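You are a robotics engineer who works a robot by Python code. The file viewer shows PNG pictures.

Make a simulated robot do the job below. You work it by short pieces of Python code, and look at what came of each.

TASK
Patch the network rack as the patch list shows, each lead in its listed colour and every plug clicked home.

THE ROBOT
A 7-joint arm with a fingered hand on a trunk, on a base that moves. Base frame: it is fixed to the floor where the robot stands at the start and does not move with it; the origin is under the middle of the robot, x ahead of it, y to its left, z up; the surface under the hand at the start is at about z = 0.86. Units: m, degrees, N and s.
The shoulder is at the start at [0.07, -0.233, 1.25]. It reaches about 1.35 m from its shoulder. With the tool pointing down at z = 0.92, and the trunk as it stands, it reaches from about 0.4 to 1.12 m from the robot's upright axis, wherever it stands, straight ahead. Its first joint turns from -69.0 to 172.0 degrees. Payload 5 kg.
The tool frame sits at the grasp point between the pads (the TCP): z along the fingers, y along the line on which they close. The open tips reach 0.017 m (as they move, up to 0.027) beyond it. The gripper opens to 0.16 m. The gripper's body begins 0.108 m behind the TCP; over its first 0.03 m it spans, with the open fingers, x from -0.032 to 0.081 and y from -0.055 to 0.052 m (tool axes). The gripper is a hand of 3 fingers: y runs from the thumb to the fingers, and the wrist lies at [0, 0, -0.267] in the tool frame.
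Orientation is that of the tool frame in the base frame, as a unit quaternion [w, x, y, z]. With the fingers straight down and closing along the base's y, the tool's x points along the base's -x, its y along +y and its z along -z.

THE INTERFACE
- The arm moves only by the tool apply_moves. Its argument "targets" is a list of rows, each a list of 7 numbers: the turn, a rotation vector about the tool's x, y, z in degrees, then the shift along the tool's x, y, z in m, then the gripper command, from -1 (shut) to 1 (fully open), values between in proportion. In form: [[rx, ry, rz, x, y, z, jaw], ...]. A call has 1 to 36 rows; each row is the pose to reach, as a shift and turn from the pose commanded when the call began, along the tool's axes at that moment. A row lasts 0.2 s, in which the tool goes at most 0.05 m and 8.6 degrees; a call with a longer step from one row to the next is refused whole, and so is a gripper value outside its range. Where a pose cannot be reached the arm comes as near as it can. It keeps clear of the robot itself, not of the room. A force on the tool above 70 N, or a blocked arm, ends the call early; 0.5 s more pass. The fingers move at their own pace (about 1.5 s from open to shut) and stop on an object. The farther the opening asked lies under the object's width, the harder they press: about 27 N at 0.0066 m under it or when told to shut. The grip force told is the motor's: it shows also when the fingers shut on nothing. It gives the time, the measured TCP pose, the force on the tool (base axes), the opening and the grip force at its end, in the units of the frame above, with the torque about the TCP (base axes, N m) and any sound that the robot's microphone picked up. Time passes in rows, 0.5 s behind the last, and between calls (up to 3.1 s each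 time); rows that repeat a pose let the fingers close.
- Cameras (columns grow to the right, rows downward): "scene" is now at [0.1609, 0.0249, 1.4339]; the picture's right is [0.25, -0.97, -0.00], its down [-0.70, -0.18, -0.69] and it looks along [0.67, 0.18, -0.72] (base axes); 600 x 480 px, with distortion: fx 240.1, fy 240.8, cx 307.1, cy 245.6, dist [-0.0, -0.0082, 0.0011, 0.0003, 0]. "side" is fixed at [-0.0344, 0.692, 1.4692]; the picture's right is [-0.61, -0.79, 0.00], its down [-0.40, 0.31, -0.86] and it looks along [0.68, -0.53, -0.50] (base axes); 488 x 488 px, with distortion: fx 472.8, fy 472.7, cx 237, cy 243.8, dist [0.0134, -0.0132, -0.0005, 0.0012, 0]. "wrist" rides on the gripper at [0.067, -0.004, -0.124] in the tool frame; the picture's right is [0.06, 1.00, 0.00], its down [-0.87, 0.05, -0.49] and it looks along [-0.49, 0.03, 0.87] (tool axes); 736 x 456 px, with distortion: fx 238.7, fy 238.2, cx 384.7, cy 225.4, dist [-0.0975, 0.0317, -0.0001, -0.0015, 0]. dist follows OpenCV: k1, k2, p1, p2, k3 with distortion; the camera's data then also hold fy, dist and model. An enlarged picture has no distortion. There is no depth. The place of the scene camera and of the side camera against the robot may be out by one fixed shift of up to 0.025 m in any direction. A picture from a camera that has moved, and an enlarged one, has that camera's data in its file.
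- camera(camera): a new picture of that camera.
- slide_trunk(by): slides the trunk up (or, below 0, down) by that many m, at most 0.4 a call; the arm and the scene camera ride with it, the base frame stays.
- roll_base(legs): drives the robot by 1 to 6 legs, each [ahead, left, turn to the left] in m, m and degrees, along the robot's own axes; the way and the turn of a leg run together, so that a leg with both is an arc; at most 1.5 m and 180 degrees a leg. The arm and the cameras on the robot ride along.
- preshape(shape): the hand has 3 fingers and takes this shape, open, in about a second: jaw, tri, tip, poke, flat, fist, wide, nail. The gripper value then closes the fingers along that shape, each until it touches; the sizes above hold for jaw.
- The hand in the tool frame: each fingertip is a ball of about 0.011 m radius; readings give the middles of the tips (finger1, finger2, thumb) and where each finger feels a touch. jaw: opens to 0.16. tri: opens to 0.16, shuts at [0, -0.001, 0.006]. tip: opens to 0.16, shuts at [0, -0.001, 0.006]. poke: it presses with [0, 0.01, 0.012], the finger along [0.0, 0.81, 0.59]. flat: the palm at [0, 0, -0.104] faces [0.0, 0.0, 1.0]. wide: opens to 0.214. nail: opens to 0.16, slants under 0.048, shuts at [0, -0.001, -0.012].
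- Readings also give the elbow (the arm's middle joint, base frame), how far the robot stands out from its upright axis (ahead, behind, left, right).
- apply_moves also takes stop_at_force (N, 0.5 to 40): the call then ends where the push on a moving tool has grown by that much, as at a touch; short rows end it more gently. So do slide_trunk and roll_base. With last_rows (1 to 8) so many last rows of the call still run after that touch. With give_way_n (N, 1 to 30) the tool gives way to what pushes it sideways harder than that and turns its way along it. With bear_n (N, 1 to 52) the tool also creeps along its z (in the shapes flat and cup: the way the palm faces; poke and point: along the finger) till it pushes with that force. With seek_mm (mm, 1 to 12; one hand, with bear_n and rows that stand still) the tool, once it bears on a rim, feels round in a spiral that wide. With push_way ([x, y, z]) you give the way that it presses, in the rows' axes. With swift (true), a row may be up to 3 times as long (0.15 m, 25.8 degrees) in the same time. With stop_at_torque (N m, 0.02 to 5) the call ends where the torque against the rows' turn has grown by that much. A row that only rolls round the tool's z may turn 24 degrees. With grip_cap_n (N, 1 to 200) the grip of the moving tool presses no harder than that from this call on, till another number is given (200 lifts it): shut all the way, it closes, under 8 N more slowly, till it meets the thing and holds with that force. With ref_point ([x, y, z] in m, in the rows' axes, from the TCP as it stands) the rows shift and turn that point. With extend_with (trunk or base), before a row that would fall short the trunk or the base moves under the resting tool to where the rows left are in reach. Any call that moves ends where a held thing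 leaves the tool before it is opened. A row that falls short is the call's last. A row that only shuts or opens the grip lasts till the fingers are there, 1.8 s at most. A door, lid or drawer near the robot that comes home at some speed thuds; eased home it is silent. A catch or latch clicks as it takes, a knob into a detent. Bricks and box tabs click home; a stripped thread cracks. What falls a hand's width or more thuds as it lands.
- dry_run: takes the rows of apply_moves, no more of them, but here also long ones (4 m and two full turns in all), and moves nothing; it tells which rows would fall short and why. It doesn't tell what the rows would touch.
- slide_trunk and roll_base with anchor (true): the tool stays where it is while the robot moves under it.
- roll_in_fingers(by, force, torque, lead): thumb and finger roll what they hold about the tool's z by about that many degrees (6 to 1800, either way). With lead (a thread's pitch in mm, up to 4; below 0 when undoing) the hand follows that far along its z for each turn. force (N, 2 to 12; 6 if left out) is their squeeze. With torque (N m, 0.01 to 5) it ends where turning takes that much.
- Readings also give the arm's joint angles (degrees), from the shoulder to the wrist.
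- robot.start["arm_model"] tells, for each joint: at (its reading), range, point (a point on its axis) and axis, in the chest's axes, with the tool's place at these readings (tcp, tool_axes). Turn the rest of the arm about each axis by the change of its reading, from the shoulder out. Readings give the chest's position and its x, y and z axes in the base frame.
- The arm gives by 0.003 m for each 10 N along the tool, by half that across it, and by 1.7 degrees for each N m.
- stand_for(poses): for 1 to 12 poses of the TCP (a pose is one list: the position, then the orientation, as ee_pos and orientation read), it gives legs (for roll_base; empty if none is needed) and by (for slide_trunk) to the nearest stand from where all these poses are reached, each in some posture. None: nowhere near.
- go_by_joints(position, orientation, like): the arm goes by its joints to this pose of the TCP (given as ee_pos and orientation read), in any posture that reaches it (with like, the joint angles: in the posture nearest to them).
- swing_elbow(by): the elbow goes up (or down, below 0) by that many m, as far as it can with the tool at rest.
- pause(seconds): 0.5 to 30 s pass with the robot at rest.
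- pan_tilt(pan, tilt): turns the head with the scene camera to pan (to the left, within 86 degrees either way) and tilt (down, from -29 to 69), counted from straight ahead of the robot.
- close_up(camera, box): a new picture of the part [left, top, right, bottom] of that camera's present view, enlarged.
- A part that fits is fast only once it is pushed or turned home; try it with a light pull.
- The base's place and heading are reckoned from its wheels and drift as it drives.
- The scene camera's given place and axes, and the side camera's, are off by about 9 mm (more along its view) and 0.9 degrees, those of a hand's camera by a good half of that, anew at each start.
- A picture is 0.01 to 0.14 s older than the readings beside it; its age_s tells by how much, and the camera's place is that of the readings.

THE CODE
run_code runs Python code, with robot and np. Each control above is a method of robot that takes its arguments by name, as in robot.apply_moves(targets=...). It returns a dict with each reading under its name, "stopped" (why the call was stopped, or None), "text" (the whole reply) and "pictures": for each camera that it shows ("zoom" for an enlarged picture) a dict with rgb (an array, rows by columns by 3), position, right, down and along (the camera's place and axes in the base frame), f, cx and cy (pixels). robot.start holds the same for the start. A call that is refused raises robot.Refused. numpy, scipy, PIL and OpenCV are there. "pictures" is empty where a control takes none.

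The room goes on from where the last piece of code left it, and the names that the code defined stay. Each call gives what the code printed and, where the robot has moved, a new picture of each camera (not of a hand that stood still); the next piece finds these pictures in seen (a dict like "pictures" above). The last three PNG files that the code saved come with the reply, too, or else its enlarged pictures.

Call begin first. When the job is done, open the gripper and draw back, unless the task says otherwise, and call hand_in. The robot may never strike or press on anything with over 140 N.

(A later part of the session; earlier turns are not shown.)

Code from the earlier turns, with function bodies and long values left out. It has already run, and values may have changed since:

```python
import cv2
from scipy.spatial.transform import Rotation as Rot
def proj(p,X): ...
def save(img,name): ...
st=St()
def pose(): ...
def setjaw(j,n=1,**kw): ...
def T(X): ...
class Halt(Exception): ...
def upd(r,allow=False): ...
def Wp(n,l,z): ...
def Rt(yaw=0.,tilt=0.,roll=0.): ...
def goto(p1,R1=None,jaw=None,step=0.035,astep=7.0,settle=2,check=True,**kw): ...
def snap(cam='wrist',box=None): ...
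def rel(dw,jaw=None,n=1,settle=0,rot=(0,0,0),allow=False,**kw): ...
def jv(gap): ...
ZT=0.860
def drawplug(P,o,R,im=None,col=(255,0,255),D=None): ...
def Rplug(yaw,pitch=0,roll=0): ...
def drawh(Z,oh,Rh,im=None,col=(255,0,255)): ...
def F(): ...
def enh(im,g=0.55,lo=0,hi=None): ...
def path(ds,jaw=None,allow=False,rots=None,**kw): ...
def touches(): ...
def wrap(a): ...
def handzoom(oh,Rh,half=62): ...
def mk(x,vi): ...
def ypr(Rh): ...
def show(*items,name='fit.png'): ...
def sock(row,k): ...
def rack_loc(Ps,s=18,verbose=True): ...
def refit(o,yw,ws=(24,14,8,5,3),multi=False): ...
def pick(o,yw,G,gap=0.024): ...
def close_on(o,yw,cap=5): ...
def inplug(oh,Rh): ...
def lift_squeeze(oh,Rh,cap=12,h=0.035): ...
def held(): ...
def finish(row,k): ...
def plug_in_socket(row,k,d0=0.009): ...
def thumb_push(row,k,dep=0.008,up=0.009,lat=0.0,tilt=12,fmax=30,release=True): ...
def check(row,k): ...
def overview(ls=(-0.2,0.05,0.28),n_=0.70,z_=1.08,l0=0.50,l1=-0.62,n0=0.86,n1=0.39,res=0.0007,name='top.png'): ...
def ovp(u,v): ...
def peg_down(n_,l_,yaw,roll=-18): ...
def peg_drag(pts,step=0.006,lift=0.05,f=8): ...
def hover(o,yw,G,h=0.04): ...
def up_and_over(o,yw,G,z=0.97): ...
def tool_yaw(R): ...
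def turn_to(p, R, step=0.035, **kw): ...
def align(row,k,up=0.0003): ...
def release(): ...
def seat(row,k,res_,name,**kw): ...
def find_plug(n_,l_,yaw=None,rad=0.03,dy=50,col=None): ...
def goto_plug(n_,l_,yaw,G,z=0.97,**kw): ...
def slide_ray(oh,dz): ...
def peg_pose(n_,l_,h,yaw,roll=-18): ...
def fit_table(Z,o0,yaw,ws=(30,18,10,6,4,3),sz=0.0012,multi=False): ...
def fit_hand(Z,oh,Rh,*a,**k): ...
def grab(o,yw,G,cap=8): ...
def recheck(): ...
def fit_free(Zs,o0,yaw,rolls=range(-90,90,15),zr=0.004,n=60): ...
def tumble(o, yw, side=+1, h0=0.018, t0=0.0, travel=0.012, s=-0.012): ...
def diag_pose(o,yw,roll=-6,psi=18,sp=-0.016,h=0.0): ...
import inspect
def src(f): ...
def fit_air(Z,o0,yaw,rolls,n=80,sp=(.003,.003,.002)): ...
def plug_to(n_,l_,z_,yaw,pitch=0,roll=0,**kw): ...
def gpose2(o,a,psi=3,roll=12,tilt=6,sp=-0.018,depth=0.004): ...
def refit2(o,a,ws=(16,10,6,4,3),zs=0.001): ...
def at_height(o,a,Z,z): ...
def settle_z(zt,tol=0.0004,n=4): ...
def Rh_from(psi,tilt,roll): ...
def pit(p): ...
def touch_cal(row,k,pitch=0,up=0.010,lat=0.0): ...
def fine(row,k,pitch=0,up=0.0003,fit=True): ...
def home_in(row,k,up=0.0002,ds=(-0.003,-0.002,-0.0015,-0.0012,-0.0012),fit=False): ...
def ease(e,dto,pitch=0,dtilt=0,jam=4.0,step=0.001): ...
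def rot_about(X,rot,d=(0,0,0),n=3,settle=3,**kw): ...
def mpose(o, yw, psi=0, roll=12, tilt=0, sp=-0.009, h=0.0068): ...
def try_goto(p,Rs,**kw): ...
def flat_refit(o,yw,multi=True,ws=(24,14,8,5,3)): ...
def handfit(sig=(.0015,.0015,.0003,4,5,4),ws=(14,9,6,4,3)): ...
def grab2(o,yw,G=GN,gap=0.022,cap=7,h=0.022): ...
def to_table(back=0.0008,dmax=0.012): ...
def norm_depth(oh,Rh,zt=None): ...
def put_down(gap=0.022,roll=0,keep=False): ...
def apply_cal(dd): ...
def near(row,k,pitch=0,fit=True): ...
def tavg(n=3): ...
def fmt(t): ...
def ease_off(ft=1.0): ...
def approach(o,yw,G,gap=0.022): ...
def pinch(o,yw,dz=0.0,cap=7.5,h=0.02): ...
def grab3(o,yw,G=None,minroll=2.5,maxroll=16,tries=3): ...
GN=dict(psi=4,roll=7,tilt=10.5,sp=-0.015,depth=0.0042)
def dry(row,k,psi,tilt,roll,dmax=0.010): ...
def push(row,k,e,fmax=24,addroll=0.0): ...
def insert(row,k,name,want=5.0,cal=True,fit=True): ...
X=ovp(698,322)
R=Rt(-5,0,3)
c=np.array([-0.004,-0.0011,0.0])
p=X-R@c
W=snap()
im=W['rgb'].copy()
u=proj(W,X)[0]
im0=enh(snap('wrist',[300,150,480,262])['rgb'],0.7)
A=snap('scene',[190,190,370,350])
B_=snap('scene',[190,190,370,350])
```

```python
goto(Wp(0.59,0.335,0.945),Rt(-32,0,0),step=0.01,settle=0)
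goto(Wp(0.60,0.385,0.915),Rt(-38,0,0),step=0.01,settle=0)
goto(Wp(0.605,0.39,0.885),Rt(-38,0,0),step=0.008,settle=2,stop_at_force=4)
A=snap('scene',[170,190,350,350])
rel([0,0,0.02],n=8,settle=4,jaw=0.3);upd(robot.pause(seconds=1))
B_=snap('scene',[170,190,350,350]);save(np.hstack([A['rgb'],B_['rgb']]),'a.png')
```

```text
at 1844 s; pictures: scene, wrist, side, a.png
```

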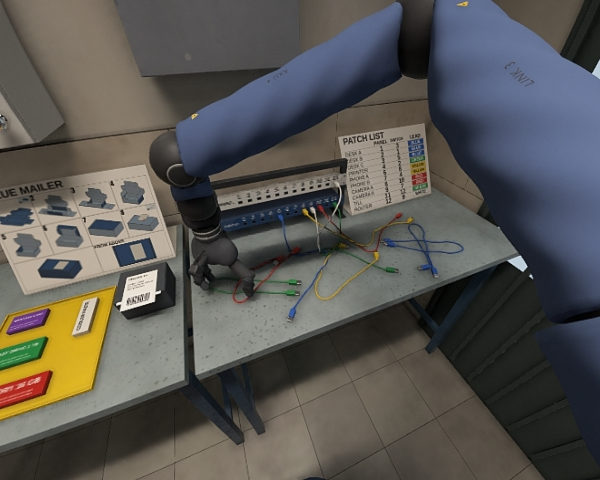

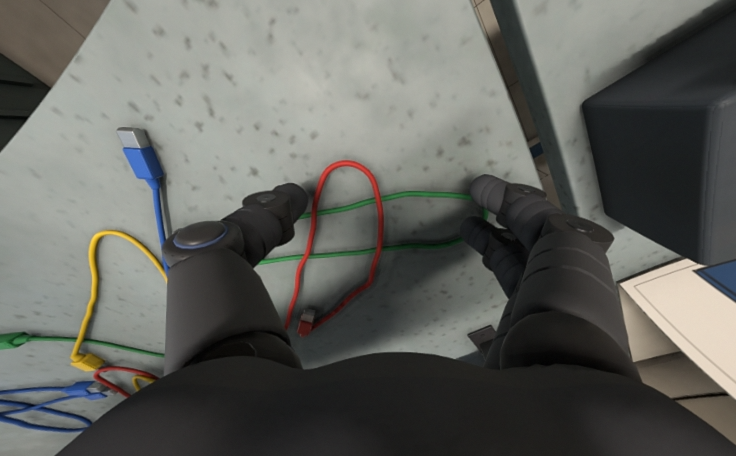

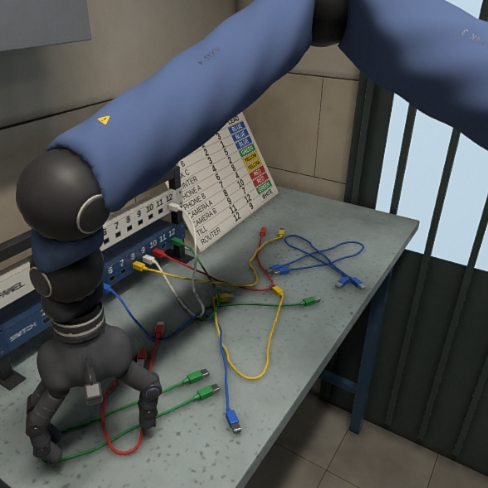

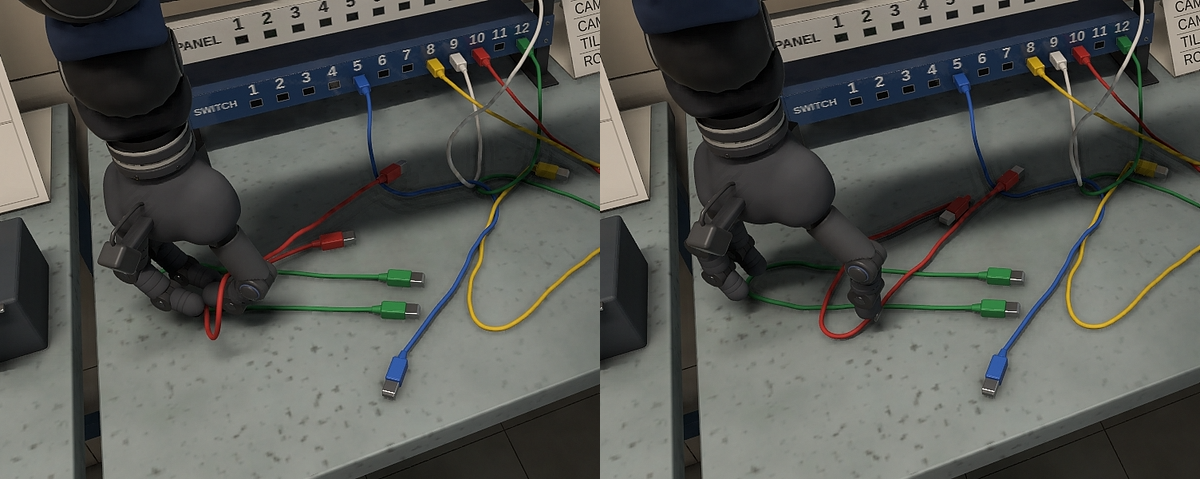

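```python
rel([0,0,0.10],n=5,settle=0)
overview(ls=(0.30,0.13),n_=0.64,z_=1.06,l0=0.48,l1=-0.12,res=0.0005,n1=0.43)
```

```text
at 1852 s; pictures: scene, wrist, side, top.png
```

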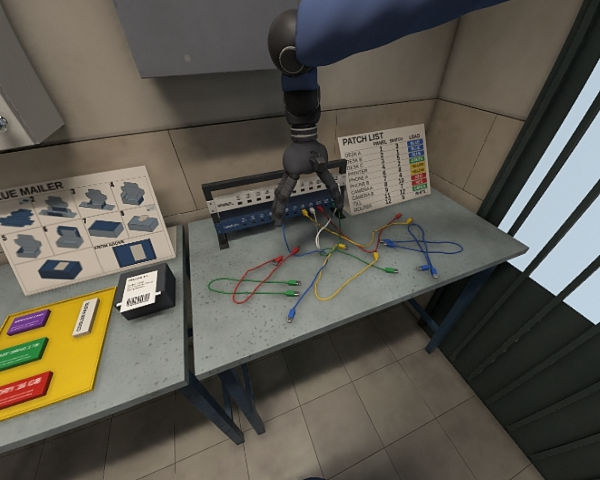

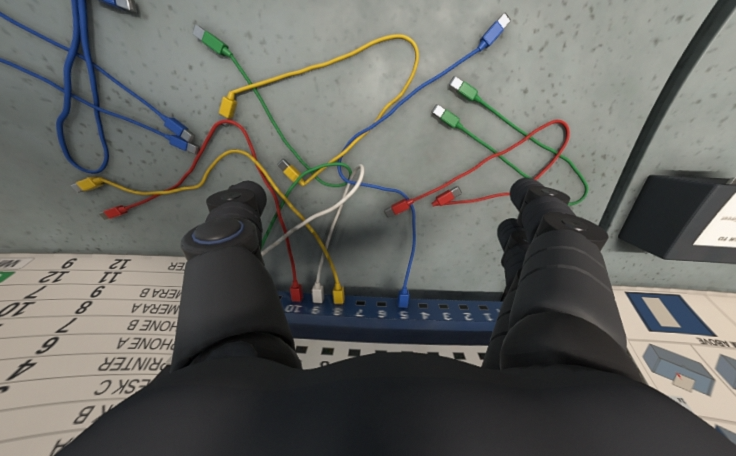

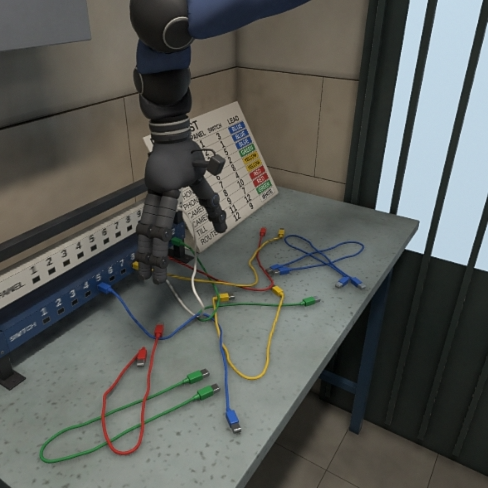

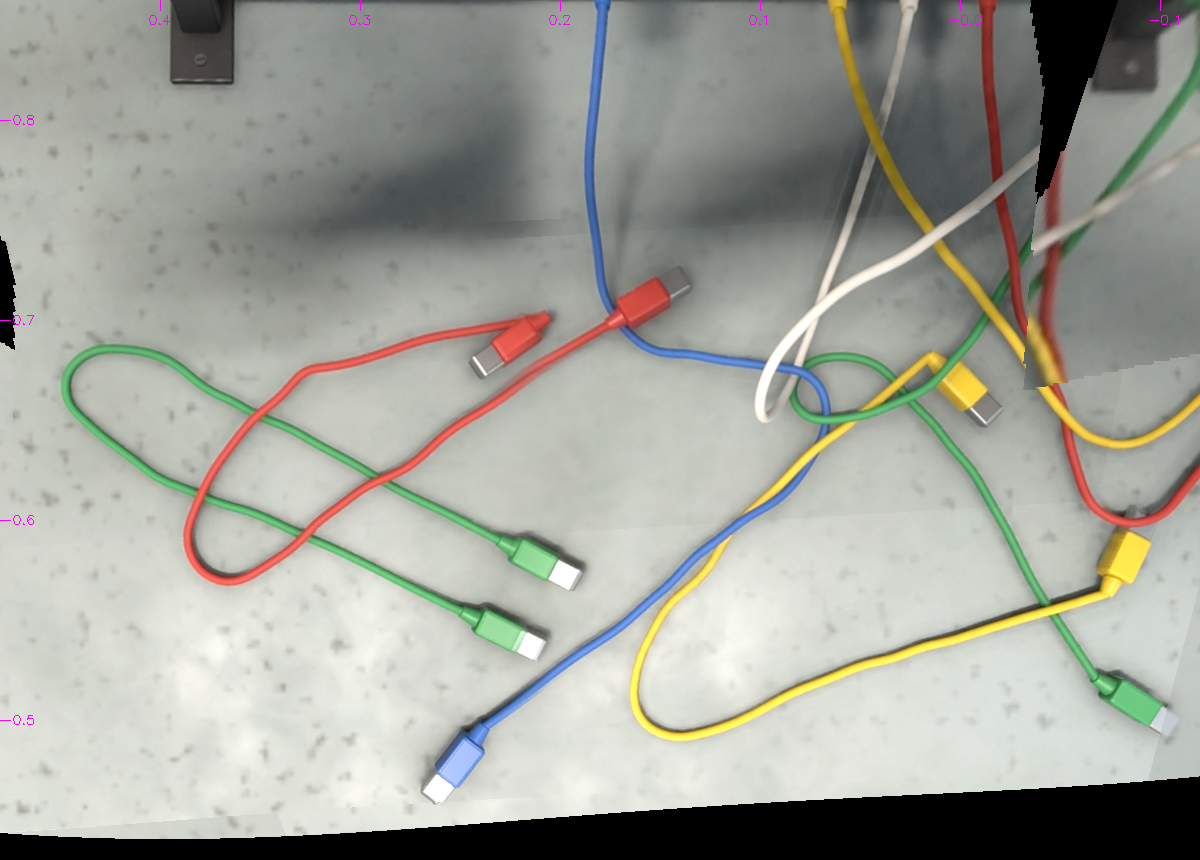

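```python
def rpose(o,yw,mirror=True,roll=7,sp=-0.009,h=0.0062):
    # rough three-nail pinch on body and nose
    if mirror: return mpose(o,yw,0,roll,0,sp,h)
    R=Rt(yw,0,roll);c=np.array([0.0076,-0.0011,-0.002]);X=o+Rplug(yw)@[sp,0,0];X[2]=ZT+h+0.002;return X-R@c,R
def rough(o,yw,mirror=True,roll=7,sp=-0.009,z=0.99,lift=0.025,free=False,zc=0.8662):
    p,R=rpose(o,yw,mirror,roll,sp);p0,R0=pose()
    if p0[2]<z-0.01 and np.linalg.norm((p-p0)[:2])>0.03: goto([p0[0],p0[1],z],R0,settle=0)
    if np.linalg.norm((p-p0)[:2])>0.03 or abs(wrap(tool_yaw(R)-tool_yaw(R0)))>25: turn_to([p[0],p[1],z],R,jaw=jv(0.024),grip_cap_n=5)
    for hh in(0.05,0.014):
        goto(p+[0,0,hh],R,jaw=jv(0.022),step=0.02,settle=3,stop_at_force=4,grip_cap_n=5);upd(robot.pause(seconds=0.7))
        if free: o,a_,Z=refit2(o,np.array([yw,0,0.]),(24,14,8,5,3),zs=0.001);yw=a_[0];Rp=Rplug(*a_)
        else: o,yw,Z=flat_refit(o,yw);Rp=Rplug(yw)
        im0=drawplug(Z,o,Rp,enh(Z['rgb'],0.7));show(im0);p,R=rpose(o,yw,mirror,roll,sp)
    d=p-Z['tp'];rot=np.degrees(Rot.from_matrix(R@Z['tR'].T).as_rotvec())
    if np.linalg.norm(rot)>14 or np.linalg.norm(d[:2])>0.012: raise Halt('fit jumped')
    d[2]-=0.0015;path([d*[.6,.6,.2],d*[1,1,.4]]+[d*[1,1,f] for f in(.55,.7,.8,.9,1,1,1)],rots=[rot*.6]+[rot]*8,stop_at_force=3)
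    setjaw(-1,n=1,grip_cap_n=5);upd(robot.pause(seconds=2));print('closed z %.4f'%pose()[0][2],fmt(touches()))
    p,R=pose();st.oh,st.Rh=R.T@(o-p),R.T@Rp;st.oh[1]=-0.0005;st.oh[2]=0.0003
    rel([0,0,lift],n=6,settle=1);upd(robot.pause(seconds=1.0));print('lifted',st.r['gripper_force'],fmt(touches()))
    Z=handzoom(st.oh,st.Rh);show(im0,drawh(Z,st.oh,st.Rh,enh(Z['rgb'],0.7)));held()
def lay(n_,l_,yw,gap=0.026):
    p,R=pose();z=(p+R@st.oh)[2]
    if z>0.90: plug_to(n_,l_,0.895,yw,step=0.012,settle=0)
    plug_to(n_,l_,0.874,yw,step=0.008,settle=3,stop_at_force=3)
    rel([0,0,-0.010],n=10,stop_at_force=2.2);p,R=pose();o=p+R@st.oh;print('laid',T(o))
    setjaw(jv(0.016),n=2);upd(robot.pause(seconds=0.6));setjaw(jv(gap),n=1);rel([0,0,0.03],n=5,settle=1);o[2]=ZT+0.006;return o,yw
st.col='red';oA=ovp(663,290);oB=ovp(500,355)
rough(oA,-62,mirror=False,free=True)
```

```text
plug [0.7133 0.1471 0.8688] [-58.7  -4.5  -3.8] sc 186 rms 0.62
plug [0.7167 0.1489 0.8692] [-58.2 -10.2  -4.1] sc 208 rms 0.82
STOPPED: stopped in row 5: the force on the tool changed by as much as was asked; the commanded pose now lies on the row's line, as far along as the tool got
closed z 0.8728 [None, None, None]
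lifted 4.8 [None, None, None]
Traceback (most recent call last):
  File "code153", line 28, in <module>
    rough(oA,-62,mirror=False,free=True)
    ~~~~~^^^^^^^^^^^^^^^^^^^^^^^^^^^^^^^
  File "code153", line 20, in rough
    Z=handzoom(st.oh,st.Rh);show(im0,drawh(Z,st.oh,st.Rh,enh(Z['rgb'],0.7)));held()
                                                                             ~~~~^^
  File "code56", line 3, in held
    if sum(t is not None for t in touches())<2: raise Halt('nothing held')
                                                ^^^^^^^^^^^^^^^^^^^^^^^^^^
Halt: nothing held
at 1870 s; pictures: scene, wrist, side, fit.png
```

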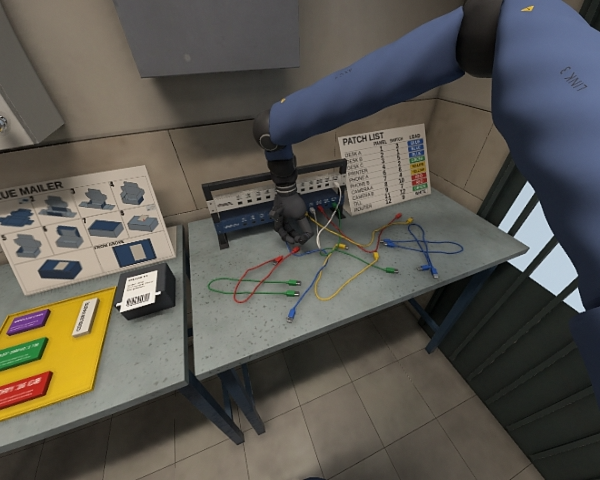

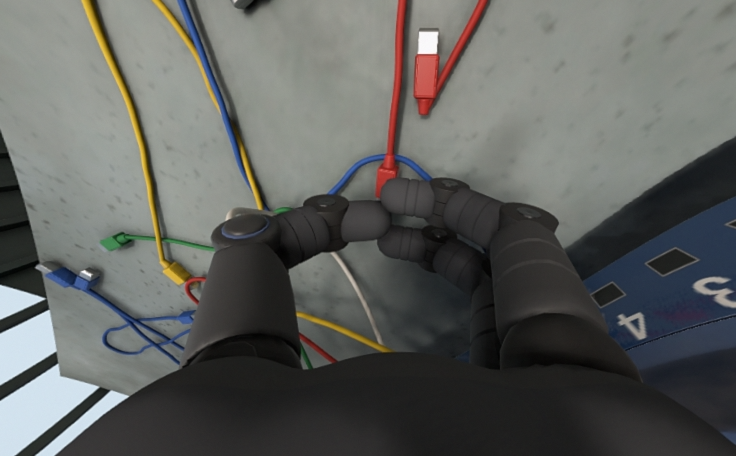

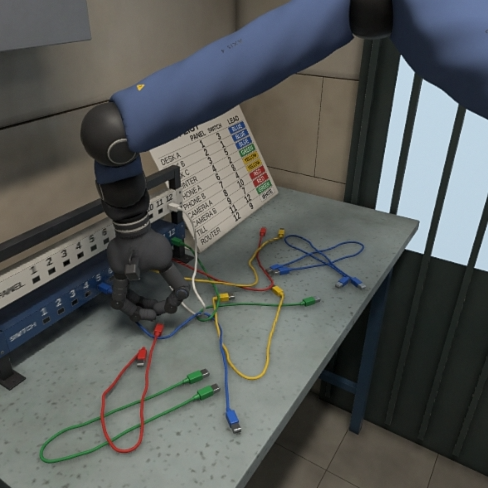

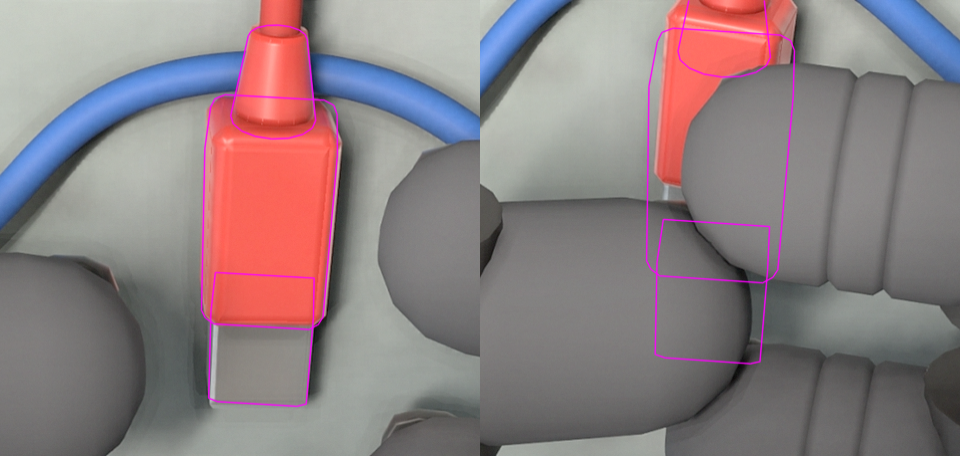

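```python
def step_down(zt,fmax=6,step=0.002):
    log=[]
    for i in range(16):
        z=pose()[0][2]
        if z-zt<0.0006: break
        rel([0,0,-min(step,z-zt)],n=1,settle=3);f=F();log.append('%.4f:%s'%(pose()[0][2],f.tolist()))
        if np.linalg.norm(f)>fmax: break
    print(' '.join(log),fmt(touches()))
oA=Wp(0.7155,0.1485,0.8685);p,R=rpose(oA,-58.3,False,6,-0.009)
goto(p+[0,0,0.012],R,jaw=jv(0.022),step=0.01,settle=3);upd(robot.pause(seconds=0.7));print(F())
step_down(0.8665)
oA,a_,Z=refit2(oA,np.array([-58.3,-7,-4.]),zs=0.001);p,R=rpose(oA,a_[0],False,6,-0.009);print(T(p-Z['tp'])*1000)
show(drawplug(Z,oA,Rplug(*a_),enh(Z['rgb'],0.7)))
```

```text
[-0.8 -0.1  2.2]
0.8783:[-0.2, -0.6, 2.4] 0.8771:[-0.4, -0.6, 2.8] 0.8747:[-0.8, -0.9, 3.8] 0.8727:[-0.9, -0.4, 4.1] 0.8696:[-0.8, -0.1, 3.5] 0.8691:[-1.1, -0.2, 4.0] 0.8668:[-0.8, -0.4, 5.0] [None, None, None]
plug [0.7219 0.1452 0.868 ] [-59.9  -9.7   2.4] sc 198 rms 0.60
[ 5.6677 -3.3992 -1.2111]
at 1879 s; pictures: scene, wrist, side, fit.png
```

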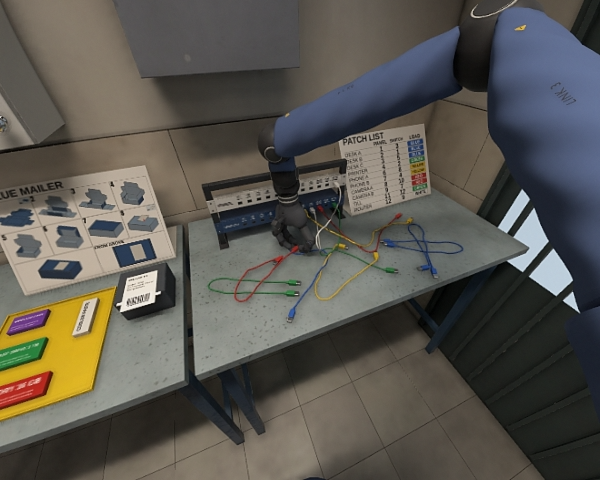

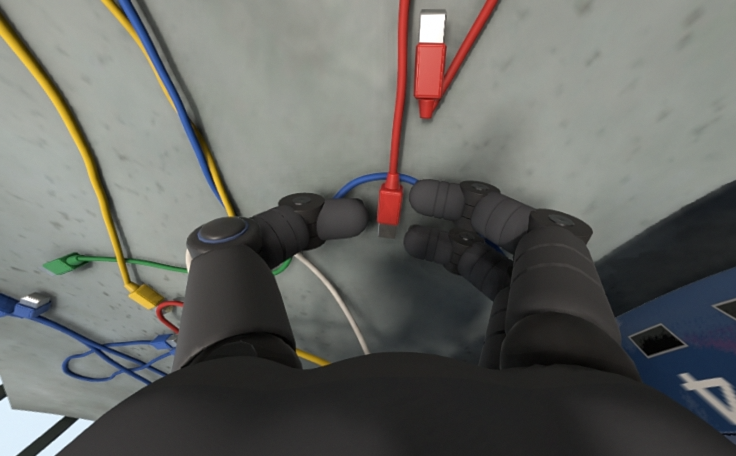

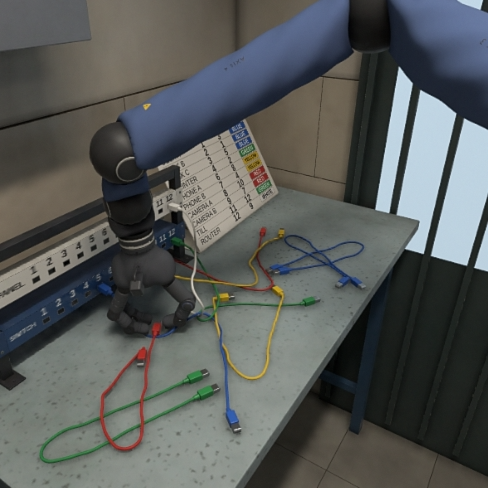

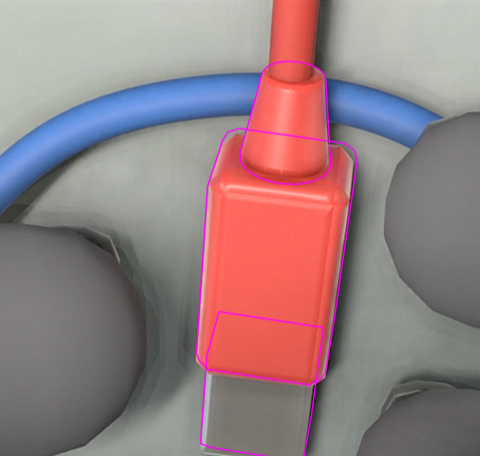

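```python
d=p-Z['tp'];d[2]=-0.0008;rel(d,n=4,settle=3);upd(robot.pause(seconds=0.5))
oA,a_,Z=refit2(oA,a_,zs=0.001);p,R=rpose(oA,a_[0],False,6,-0.009);d=p-Z['tp'];print(T(d)*1000,F())
if np.linalg.norm(d[:2])>0.002: d[2]=0;rel(d,n=3,settle=3)
def rough_close(o,Rp,lift=0.03):
    setjaw(-1,n=1,grip_cap_n=5);upd(robot.pause(seconds=2));print('closed z %.4f'%pose()[0][2],fmt(touches()))
    p,R=pose();st.oh,st.Rh=R.T@(o-p),R.T@Rp;st.oh[1]=-0.0005;st.oh[2]=0.0003
    rel([0,0,lift],n=7,settle=1);upd(robot.pause(seconds=1.0));print('lifted',st.r['gripper_force'],fmt(touches()))
    Z=handzoom(st.oh,st.Rh);show(drawh(Z,st.oh,st.Rh,enh(Z['rgb'],0.7)));held()
rough_close(oA,Rplug(*a_))
```

```text
plug [0.7282 0.1423 0.8676] [-57.7  -8.9  -3.9] sc 192 rms 0.67
[ 7.3289 -1.5356 -0.0128] [-4.   0.2  3.1]
closed z 0.8678 [[16.2, 5.2, -4.6], [-12.0, 5.7, -0.3], [-0.1, -8.8, -2.7]]
lifted 5.0 [[16.2, 4.3, -4.9], [-9.8, 2.5, -2.3], [-2.8, -10.5, -2.2]]
at 1891 s; pictures: scene, wrist, side, fit.png
```

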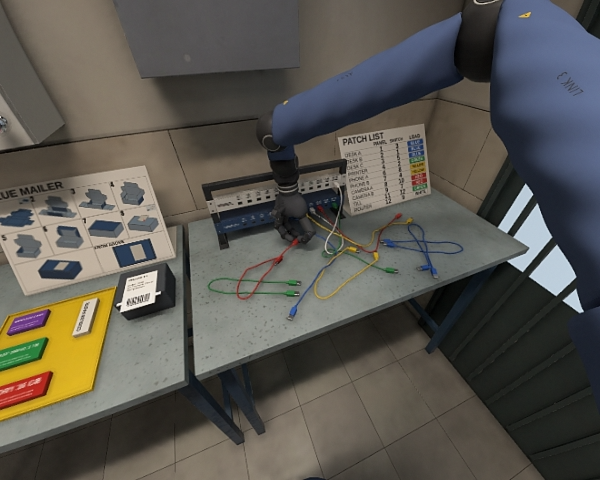

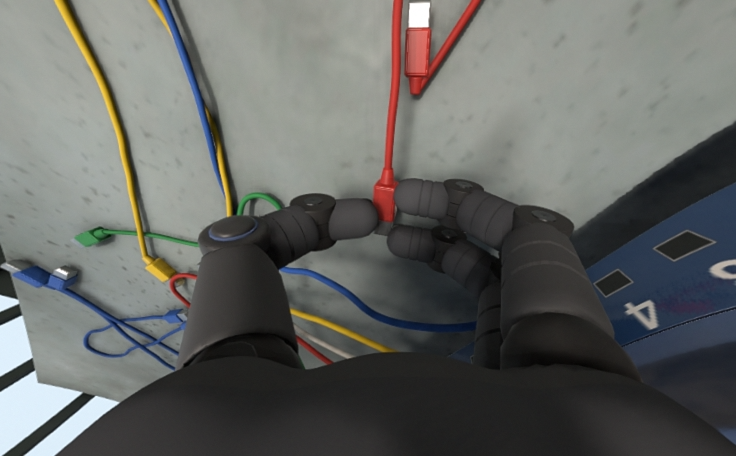

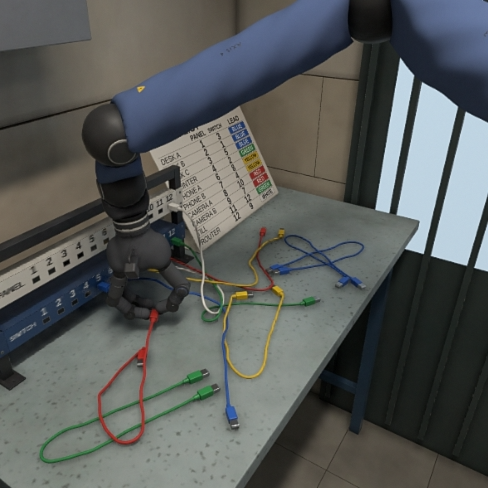

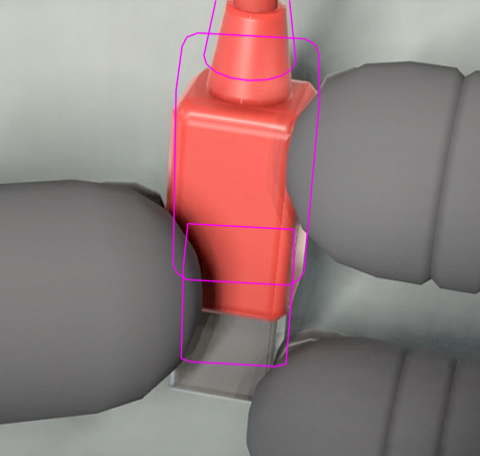

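```python
st.oh[0]-=0.005
plug_to(0.66,0.165,0.91,-78,0,0,step=0.012,settle=0)
oA,ywA=lay(0.625,0.175,-92)
goto(Wp(0.66,0.25,1.0),Rt(-40,0),jaw=jv(0.046),settle=3);upd(robot.pause(seconds=0.6))
oB,ywB=find_plug(0.68,0.23,None,rad=0.035)
W=snap();save(enh(drawplug(W,oB,Rplug(ywB)),0.8),'a.png')
```

```text
STOPPED: stopped in row 7: the force on the tool changed by as much as was asked; the commanded pose now lies on the row's line, as far along as the tool got
laid [0.6251 0.1748 0.8695]
found [0.6667 0.231  0.866 ] -175 0.55
at 1905 s; pictures: scene, wrist, side, a.png
```

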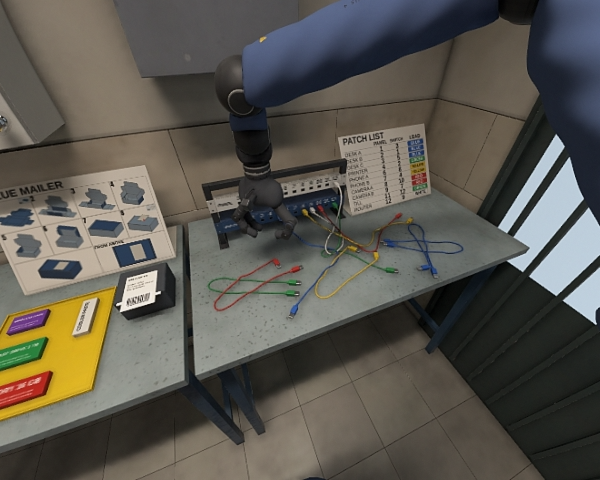

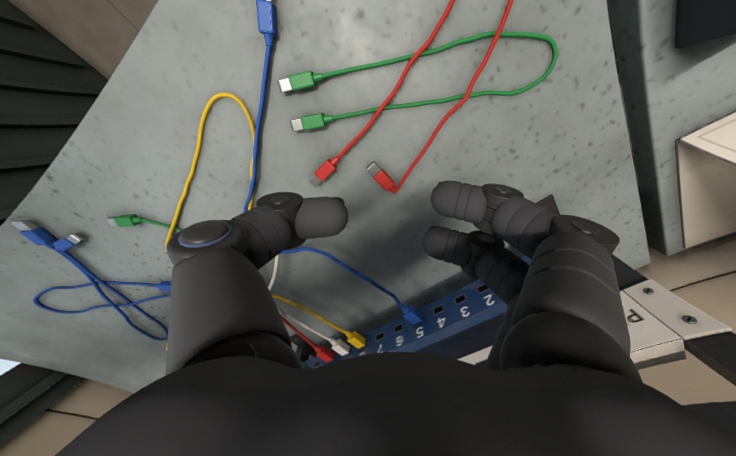

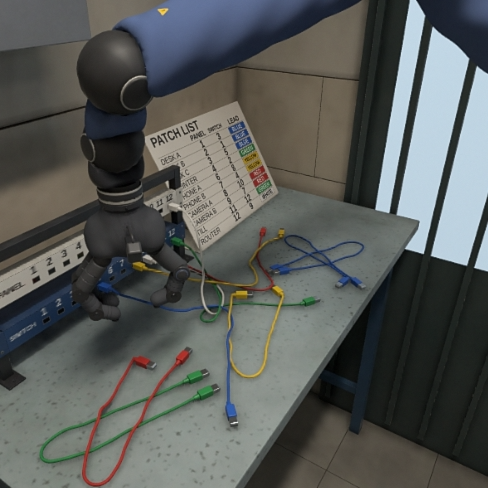

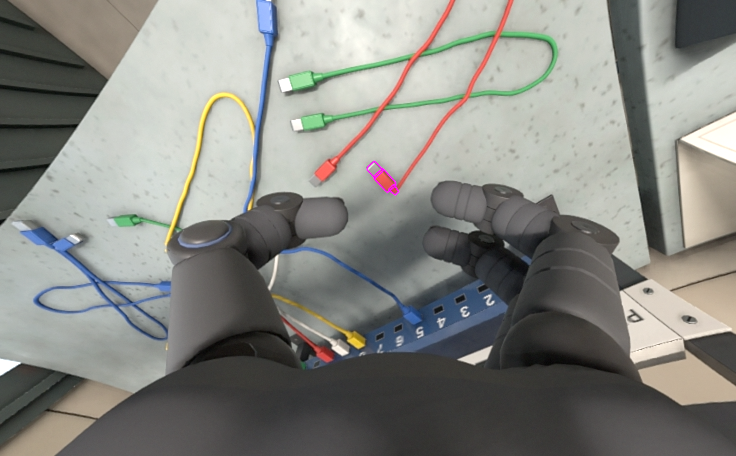

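```python
rough(oB,ywB,mirror=True)
plug_to(0.685,0.205,0.895,-110,step=0.012,astep=7,settle=0);plug_to(0.725,0.215,0.89,-40,step=0.012,astep=7,settle=0);held()
oB,ywB=lay(0.728,0.218,-38)
up_and_over(oB,ywB,GN,z=0.96);oB,ywB=hover(oB,ywB,GN)
```

```text
plug [0.6668 0.2323 0.8664] yaw -174.9 rms 0.66 sc 130 dz 0.9 | plug [0.6653 0.2327 0.8657] yaw -174.2 rms 0.61 sc 175 dz -0.8 | closed z 0.8654 [[13.1, 5.1, -1.9], [-14.3, 4.7, -6.6], [-2.3, -9.4, -5.6]]
lifted 5.2 [[11.3, 4.1, -2.0], [-15.8, 5.9, -4.4], [-2.1, -8.1, -3.4]]
STOPPED: stopped in row 10: the force on the tool changed by as much as was asked; the commanded pose now lies on the row's line, as far along as the tool got
laid [0.7264 0.2182 0.8662]
plug [0.7303 0.2166 0.866 ] yaw -59.7 rms 0.65 sc 171 dz 0.1 |
at 1947 s; pictures: scene, wrist, side, fit.png
```

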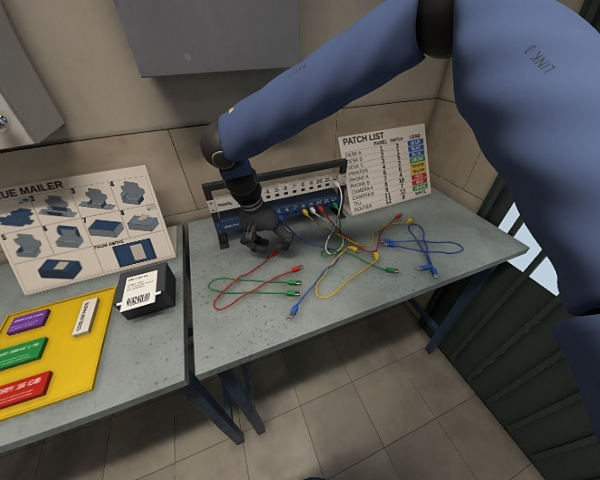

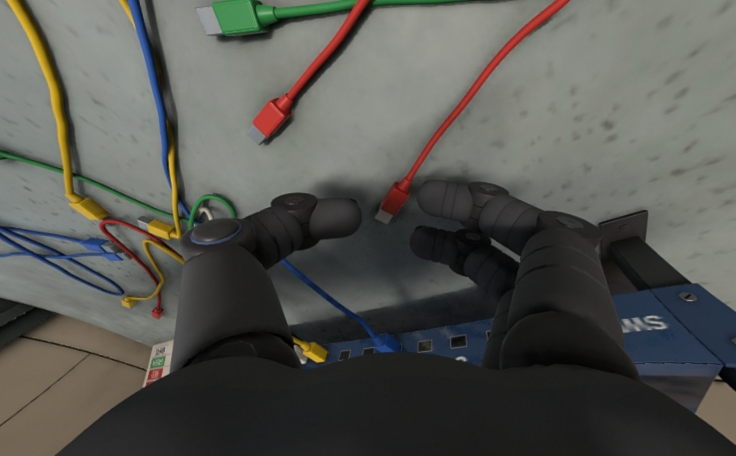

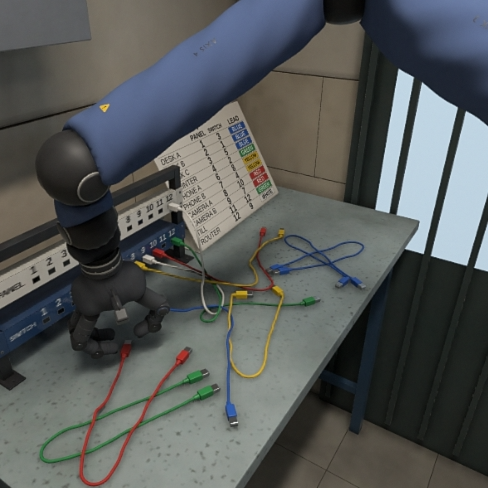

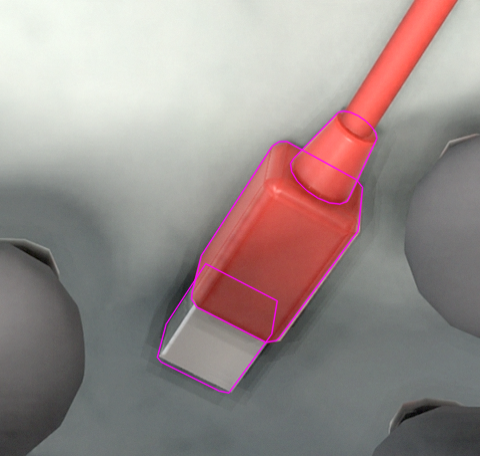

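```python
_p=inspect.getsource(pinch).replace("if t[1][2]<-0.0048 and t[2][2]<-0.0069: adj_=0.0008","if t[1][2]<-0.0050 and t[2][2]<-0.0074: adj_=0.0007").replace("elif t[2][2]>-0.005: adj_=-0.0009","elif t[2][2]>-0.0057: adj_=-0.0008");exec(_p)
def grab3(o,yw,G=None,minroll=-4,maxroll=16,tries=3):
    G=dict(G or GN)
    for i in range(tries):
        o,yw=approach(o,yw,G);t,a=pinch(o,yw)
        ok=all(x is not None for x in t) and minroll<=a[2]<=maxroll and 6<a[1]<18 and st.r['gripper_force']>6 and a[0]<4.6
        print('== try',i,'OK' if ok else 'bad',a)
        if ok or i==tries-1: return ok
        if a[1]>16: G['sp']+=0.0012
        elif t[0] is None: G['tilt']=min(G['tilt']+1,12.5)
        elif a[2]<minroll: G['roll']=min(G['roll']+2,11)
        o,yw=put_down(keep=a[1]>16)
GN=dict(psi=3,roll=8,tilt=10,sp=-0.015,depth=0.0042)
ok=grab3(oB,ywB,maxroll=10)
```

```text
plug [0.7293 0.2169 0.8663] yaw -58.9 rms 0.67 sc 170 dz 0.8 |  err [  0.6  -1.2 -12.6]
plug [0.7306 0.2165 0.8665] yaw -59.0 rms 0.70 sc 169 dz 1.2 |  err [ 0.8 -0.6 -1.2]
STOPPED: stopped in row 8: the force on the tool changed by as much as was asked; the commanded pose now lies on the row's line, as far along as the tool got
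table f 0.5 z 0.8657 [True, False, False]
 closed [[9.1, 3.1, -2.9], [-8.9, 4.8, -2.1], [-2.9, -8.1, -3.9]]
 closed [[9.2, 3.5, -3.3], [-10.1, 5.9, -2.2], [-1.4, -7.1, -6.2]]
in hand d mm [-0.3  0.9  0.1] ypr [-4.8 -1.6 -1.1] rms 0.61 score 94 sd [0.2 0.  0.3 0.1 0.4 0.7]
oh [-22.4  -1.3   2.9] [ 7.7 11.6  7.1]
 lifted 7.8 [[9.1, 4.8, -1.8], [-10.2, 6.9, -1.9], [-4.0, -7.2, -3.9]]
in hand d mm [0.6 0.6 0. ] ypr [-0.3 -0.3 -4.2] rms 0.44 score 85 sd [0.1 0.  0.3 0.1 0.4 0.6]
oh [-22.4  -1.    3.9] psi,tilt,roll [ 7.2 12.5  2.9] 7.8 [[-33.2, 2.1, -2.3], [-14.2, 5.9, 2.7], [-18.9, -7.8, 4.1]]
== try 0 bad [ 7.2 12.5  2.9]
down [0.7307 0.2164 0.866 ]
plug [0.7308 0.217  0.8656] yaw -66.2 rms 0.97 sc 177 dz -1.0 |  err [-0.   2.  -9.7]
plug [0.731  0.2177 0.8667] yaw -66.1 rms 0.80 sc 163 dz 1.6 |  err [ 1.9 -0.6 -1.6]
plug [0.7309 0.2179 0.8661] yaw -66.0 rms 0.77 sc 164 dz 0.3 |  err [-1.5  1.   0.7]
plug [0.7314 0.2176 0.8665] yaw -66.0 rms 0.80 sc 163 dz 1.3 | STOPPED: stopped in row 7: the force on the tool changed by as much as was asked; the commanded pose now lies on the row's line, as far along as the tool got
table f 0.1 z 0.8646 [False, False, False]
 closed [[9.3, 1.8, -2.0], [-10.2, 5.0, -2.2], [-0.7, -9.3, -5.1]]
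 closed [[9.1, 3.9, -1.8], [-10.4, 6.2, -3.1], [-1.2, -7.1, -6.3]]
in hand d mm [-0.8  1.3  0.1] ypr [-4.  -1.8 -1.5] rms 0.71 score 96 sd [0.2 0.  0.3 0.2 0.3 0.7]
oh [-23.4  -1.2   3.4] [ 6.5 11.9  6.7]
 lifted 7.7 [[8.8, 4.0, -1.5], [-9.8, 6.4, -2.1], [-3.0, -6.9, -3.8]]
in hand d mm [0.7 0.3 0.1] ypr [-0.2 -1.3 -4.4] rms 0.58 score 93 sd [0.2 0.  0.3 0.2 0.3 0.7]
oh [-22.9  -1.1   4.3] psi,tilt,roll [ 5.7 13.6  2.4] 7.7 [[-32.7, 1.9, -2.2], [-14.5, 6.4, 2.7], [-20.4, -7.4, 3.5]]
== try 1 bad [ 5.7 13.6  2.4]
STOPPED: stopped in row 8: the force on the tool changed by as much as was asked; the commanded pose now lies on the row's line, as far along as the tool got
down [0.7304 0.2159 0.8668]
plug [0.7308 0.2162 0.8666] yaw -68.6 rms 0.75 sc 160 dz 1.6 |  err [  0.    0.7 -12.3]
plug [0.7303 0.218  0.8657] yaw -68.7 rms 0.80 sc 164 dz -0.7 |  err [-2.3 -0.1  2.1]
plug [0.7301 0.2163 0.8663] yaw -68.7 rms 0.79 sc 163 dz 0.7 |  err [ 0.7 -0.3 -2.1]
STOPPED: stopped in row 10: the force on the tool changed by as much as was asked; the commanded pose now lies on the row's line, as far along as the tool got
table f 0.9 z 0.8656 [True, False, False]
 closed [[9.1, 1.7, -2.3], [-11.1, 5.0, -3.2], [1.1, -8.9, -7.5]]
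in hand d mm [ 0.6  1.9 -0.1] ypr [-1.7 -1.6 -3.5] rms 0.54 score 90 sd [0.2 0.  0.3 0.2 0.3 0.7]
oh [-24.   -2.    4.2] [ 3.9 11.8  4.2]
 lifted 7.6 [[8.9, 1.5, -1.2], [-9.2, 5.4, -1.8], [-3.1, -7.7, -4.9]]
in hand d mm [0.2 0.3 0.3] ypr [-0.5 -2.1 -5. ] rms 0.72 score 89 sd [0.2 0.  0.3 0.2 0.3 0.9]
oh [-22.2  -2.    3.1] psi,tilt,roll [ 3.2 14.2 -0.9] 7.6 [[-31.4, 1.9, -3.4], [-14.1, 6.9, 1.2], [-20.2, -7.2, 2.9]]
== try 2 OK [ 3.2 14.2 -0.9]
at 2045 s; pictures: scene, wrist, side, fit.png
```

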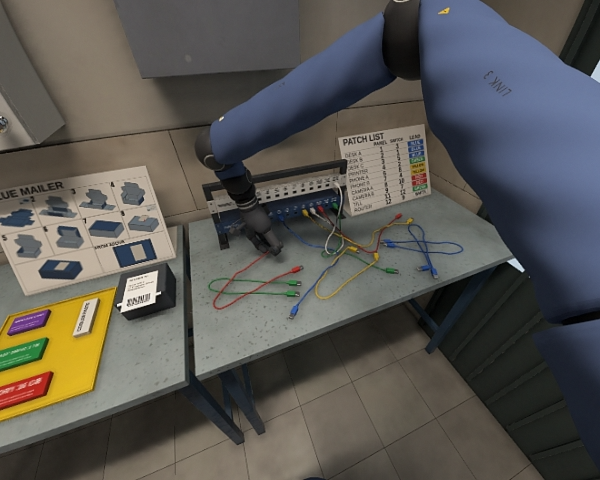

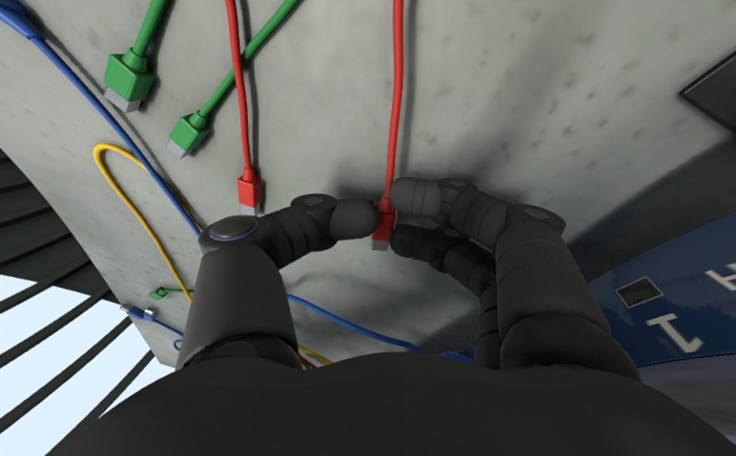

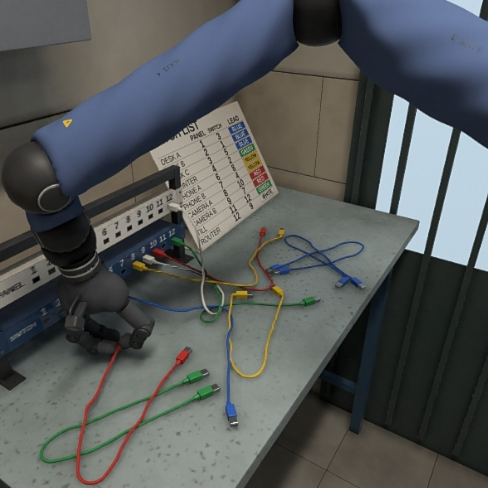

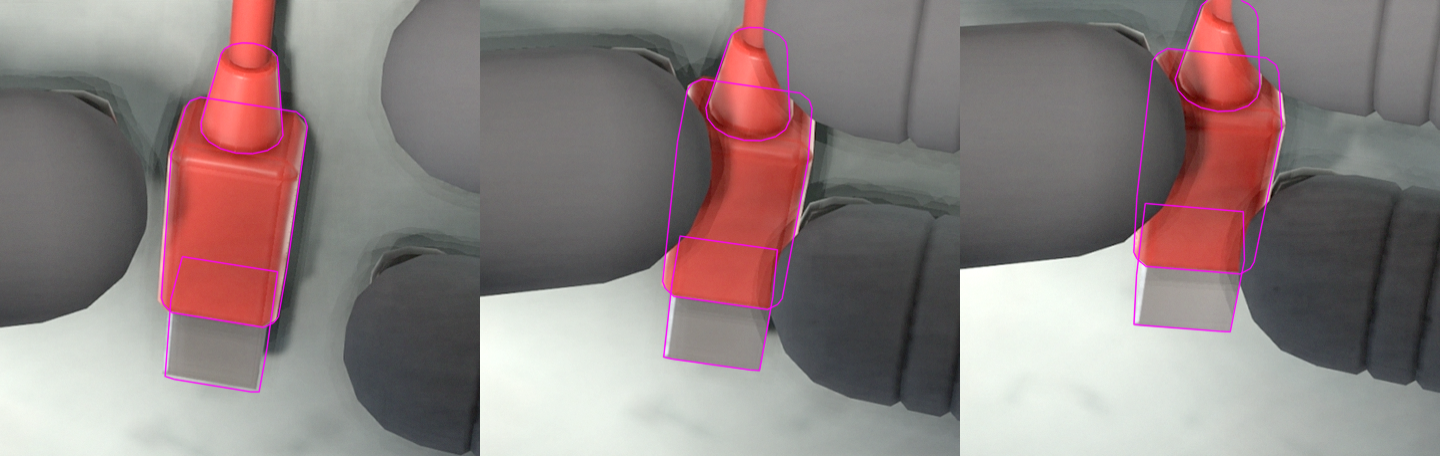

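```python
_q=inspect.getsource(push).replace("        if sum(t is not None for t in touches())<2: break","        t=touches()\n        if t[1] is None or t[2] is None or t[2][1]>-0.0052 or t[1][1]>0.0095: print('SLIP');break");exec(_q)
c=T(sock('S',7));st.a0=-0.0002
plug_to(0.725,0.215,0.96,-55,10,0,step=0.012,astep=4,settle=0);held()
plug_to(0.755,0.14,0.975,-25,10,0,step=0.012,astep=4,settle=1);held();print(fmt(touches()))
plug_to(0.78,c[1],0.946,0,0,0,step=0.01,astep=4,settle=2);upd(robot.pause(seconds=1));print(fmt(touches()))
im=handfit();show(im);a=ypr(st.Rh)
if touches()[0] is not None and a[1]>6 and a[2]>-4.5: insert('S',7,'red R1',want=4.5)
```

```text
[[8.7, 1.9, -1.1], [-8.5, 5.9, -0.9], [-3.0, -8.0, -5.2]]
[[8.7, 2.1, -0.5], [-9.2, 4.5, -0.3], [-3.3, -7.6, -5.3]]
in hand d mm [0.2 0.3 0.3] ypr [-0.2  0.2 -1.8] rms 0.65 score 101 sd [0.2 0.  0.3 0.1 0.3 0.6]
oh [-22.1  -1.9   3.3] psi,tilt,roll [ 3.  14.1 -2.7] 7.6 [[-31.0, 2.2, -3.6], [-13.7, 5.5, 0.6], [-19.9, -7.2, 3.5]]
in hand d mm [-0.2  0.   0.3] ypr [ 0.  -0.1 -0. ] rms 0.64 score 101 sd [0.2 0.  0.3 0.1 0.3 0.6]
oh [-22.1  -1.9   3.3] psi,tilt,roll [ 2.9 14.1 -2.7] 7.6 [[-31.0, 2.2, -3.6], [-13.7, 5.5, 0.6], [-19.9, -7.2, 3.5]]
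-3.9:-0.4 -4.8:-0.3 -4.8:-0.5 -3.0:-0.2 -1.7:-0.1 -1.7:-0.5 -1.4:-0.2 -1.0:-0.4 -0.8:-0.4 -0.7:-0.4 0.1:-1.2 [-1.2 -0.2 -0.3]
rack n=1 dt [-0.2  0.3 -0.3] rms 0.00 | tip-socket (in,left,up) mm [-0.14  0.27 10.73] ypr [ 0.  -0.2 -0.1]
tip correction (n,l,z) mm [ 0.26  0.03 -0.23]
a0 -0.0
e [-2.3  0.6  0.1] [ 0.4  0.  -1.1] [[9.4, 2.9, -1.7], [-9.1, 5.8, -1.2], [-3.2, -8.2, -4.6]]
-1.0:[-0.2, 0.3, -0.4] 0.5:[0.4, 0.3, -0.4] 1.3:[-1.2, 0.0, 0.1] 1.7:[-4.3, -0.3, 0.5] 2.1:[-7.1, -0.6, 1.5] [[8.4, 1.7, 0.1], [-8.5, 4.8, -1.4], [-4.0, -13.4, -5.3]]
at 2084 s; pictures: scene, wrist, side, fit.png
```

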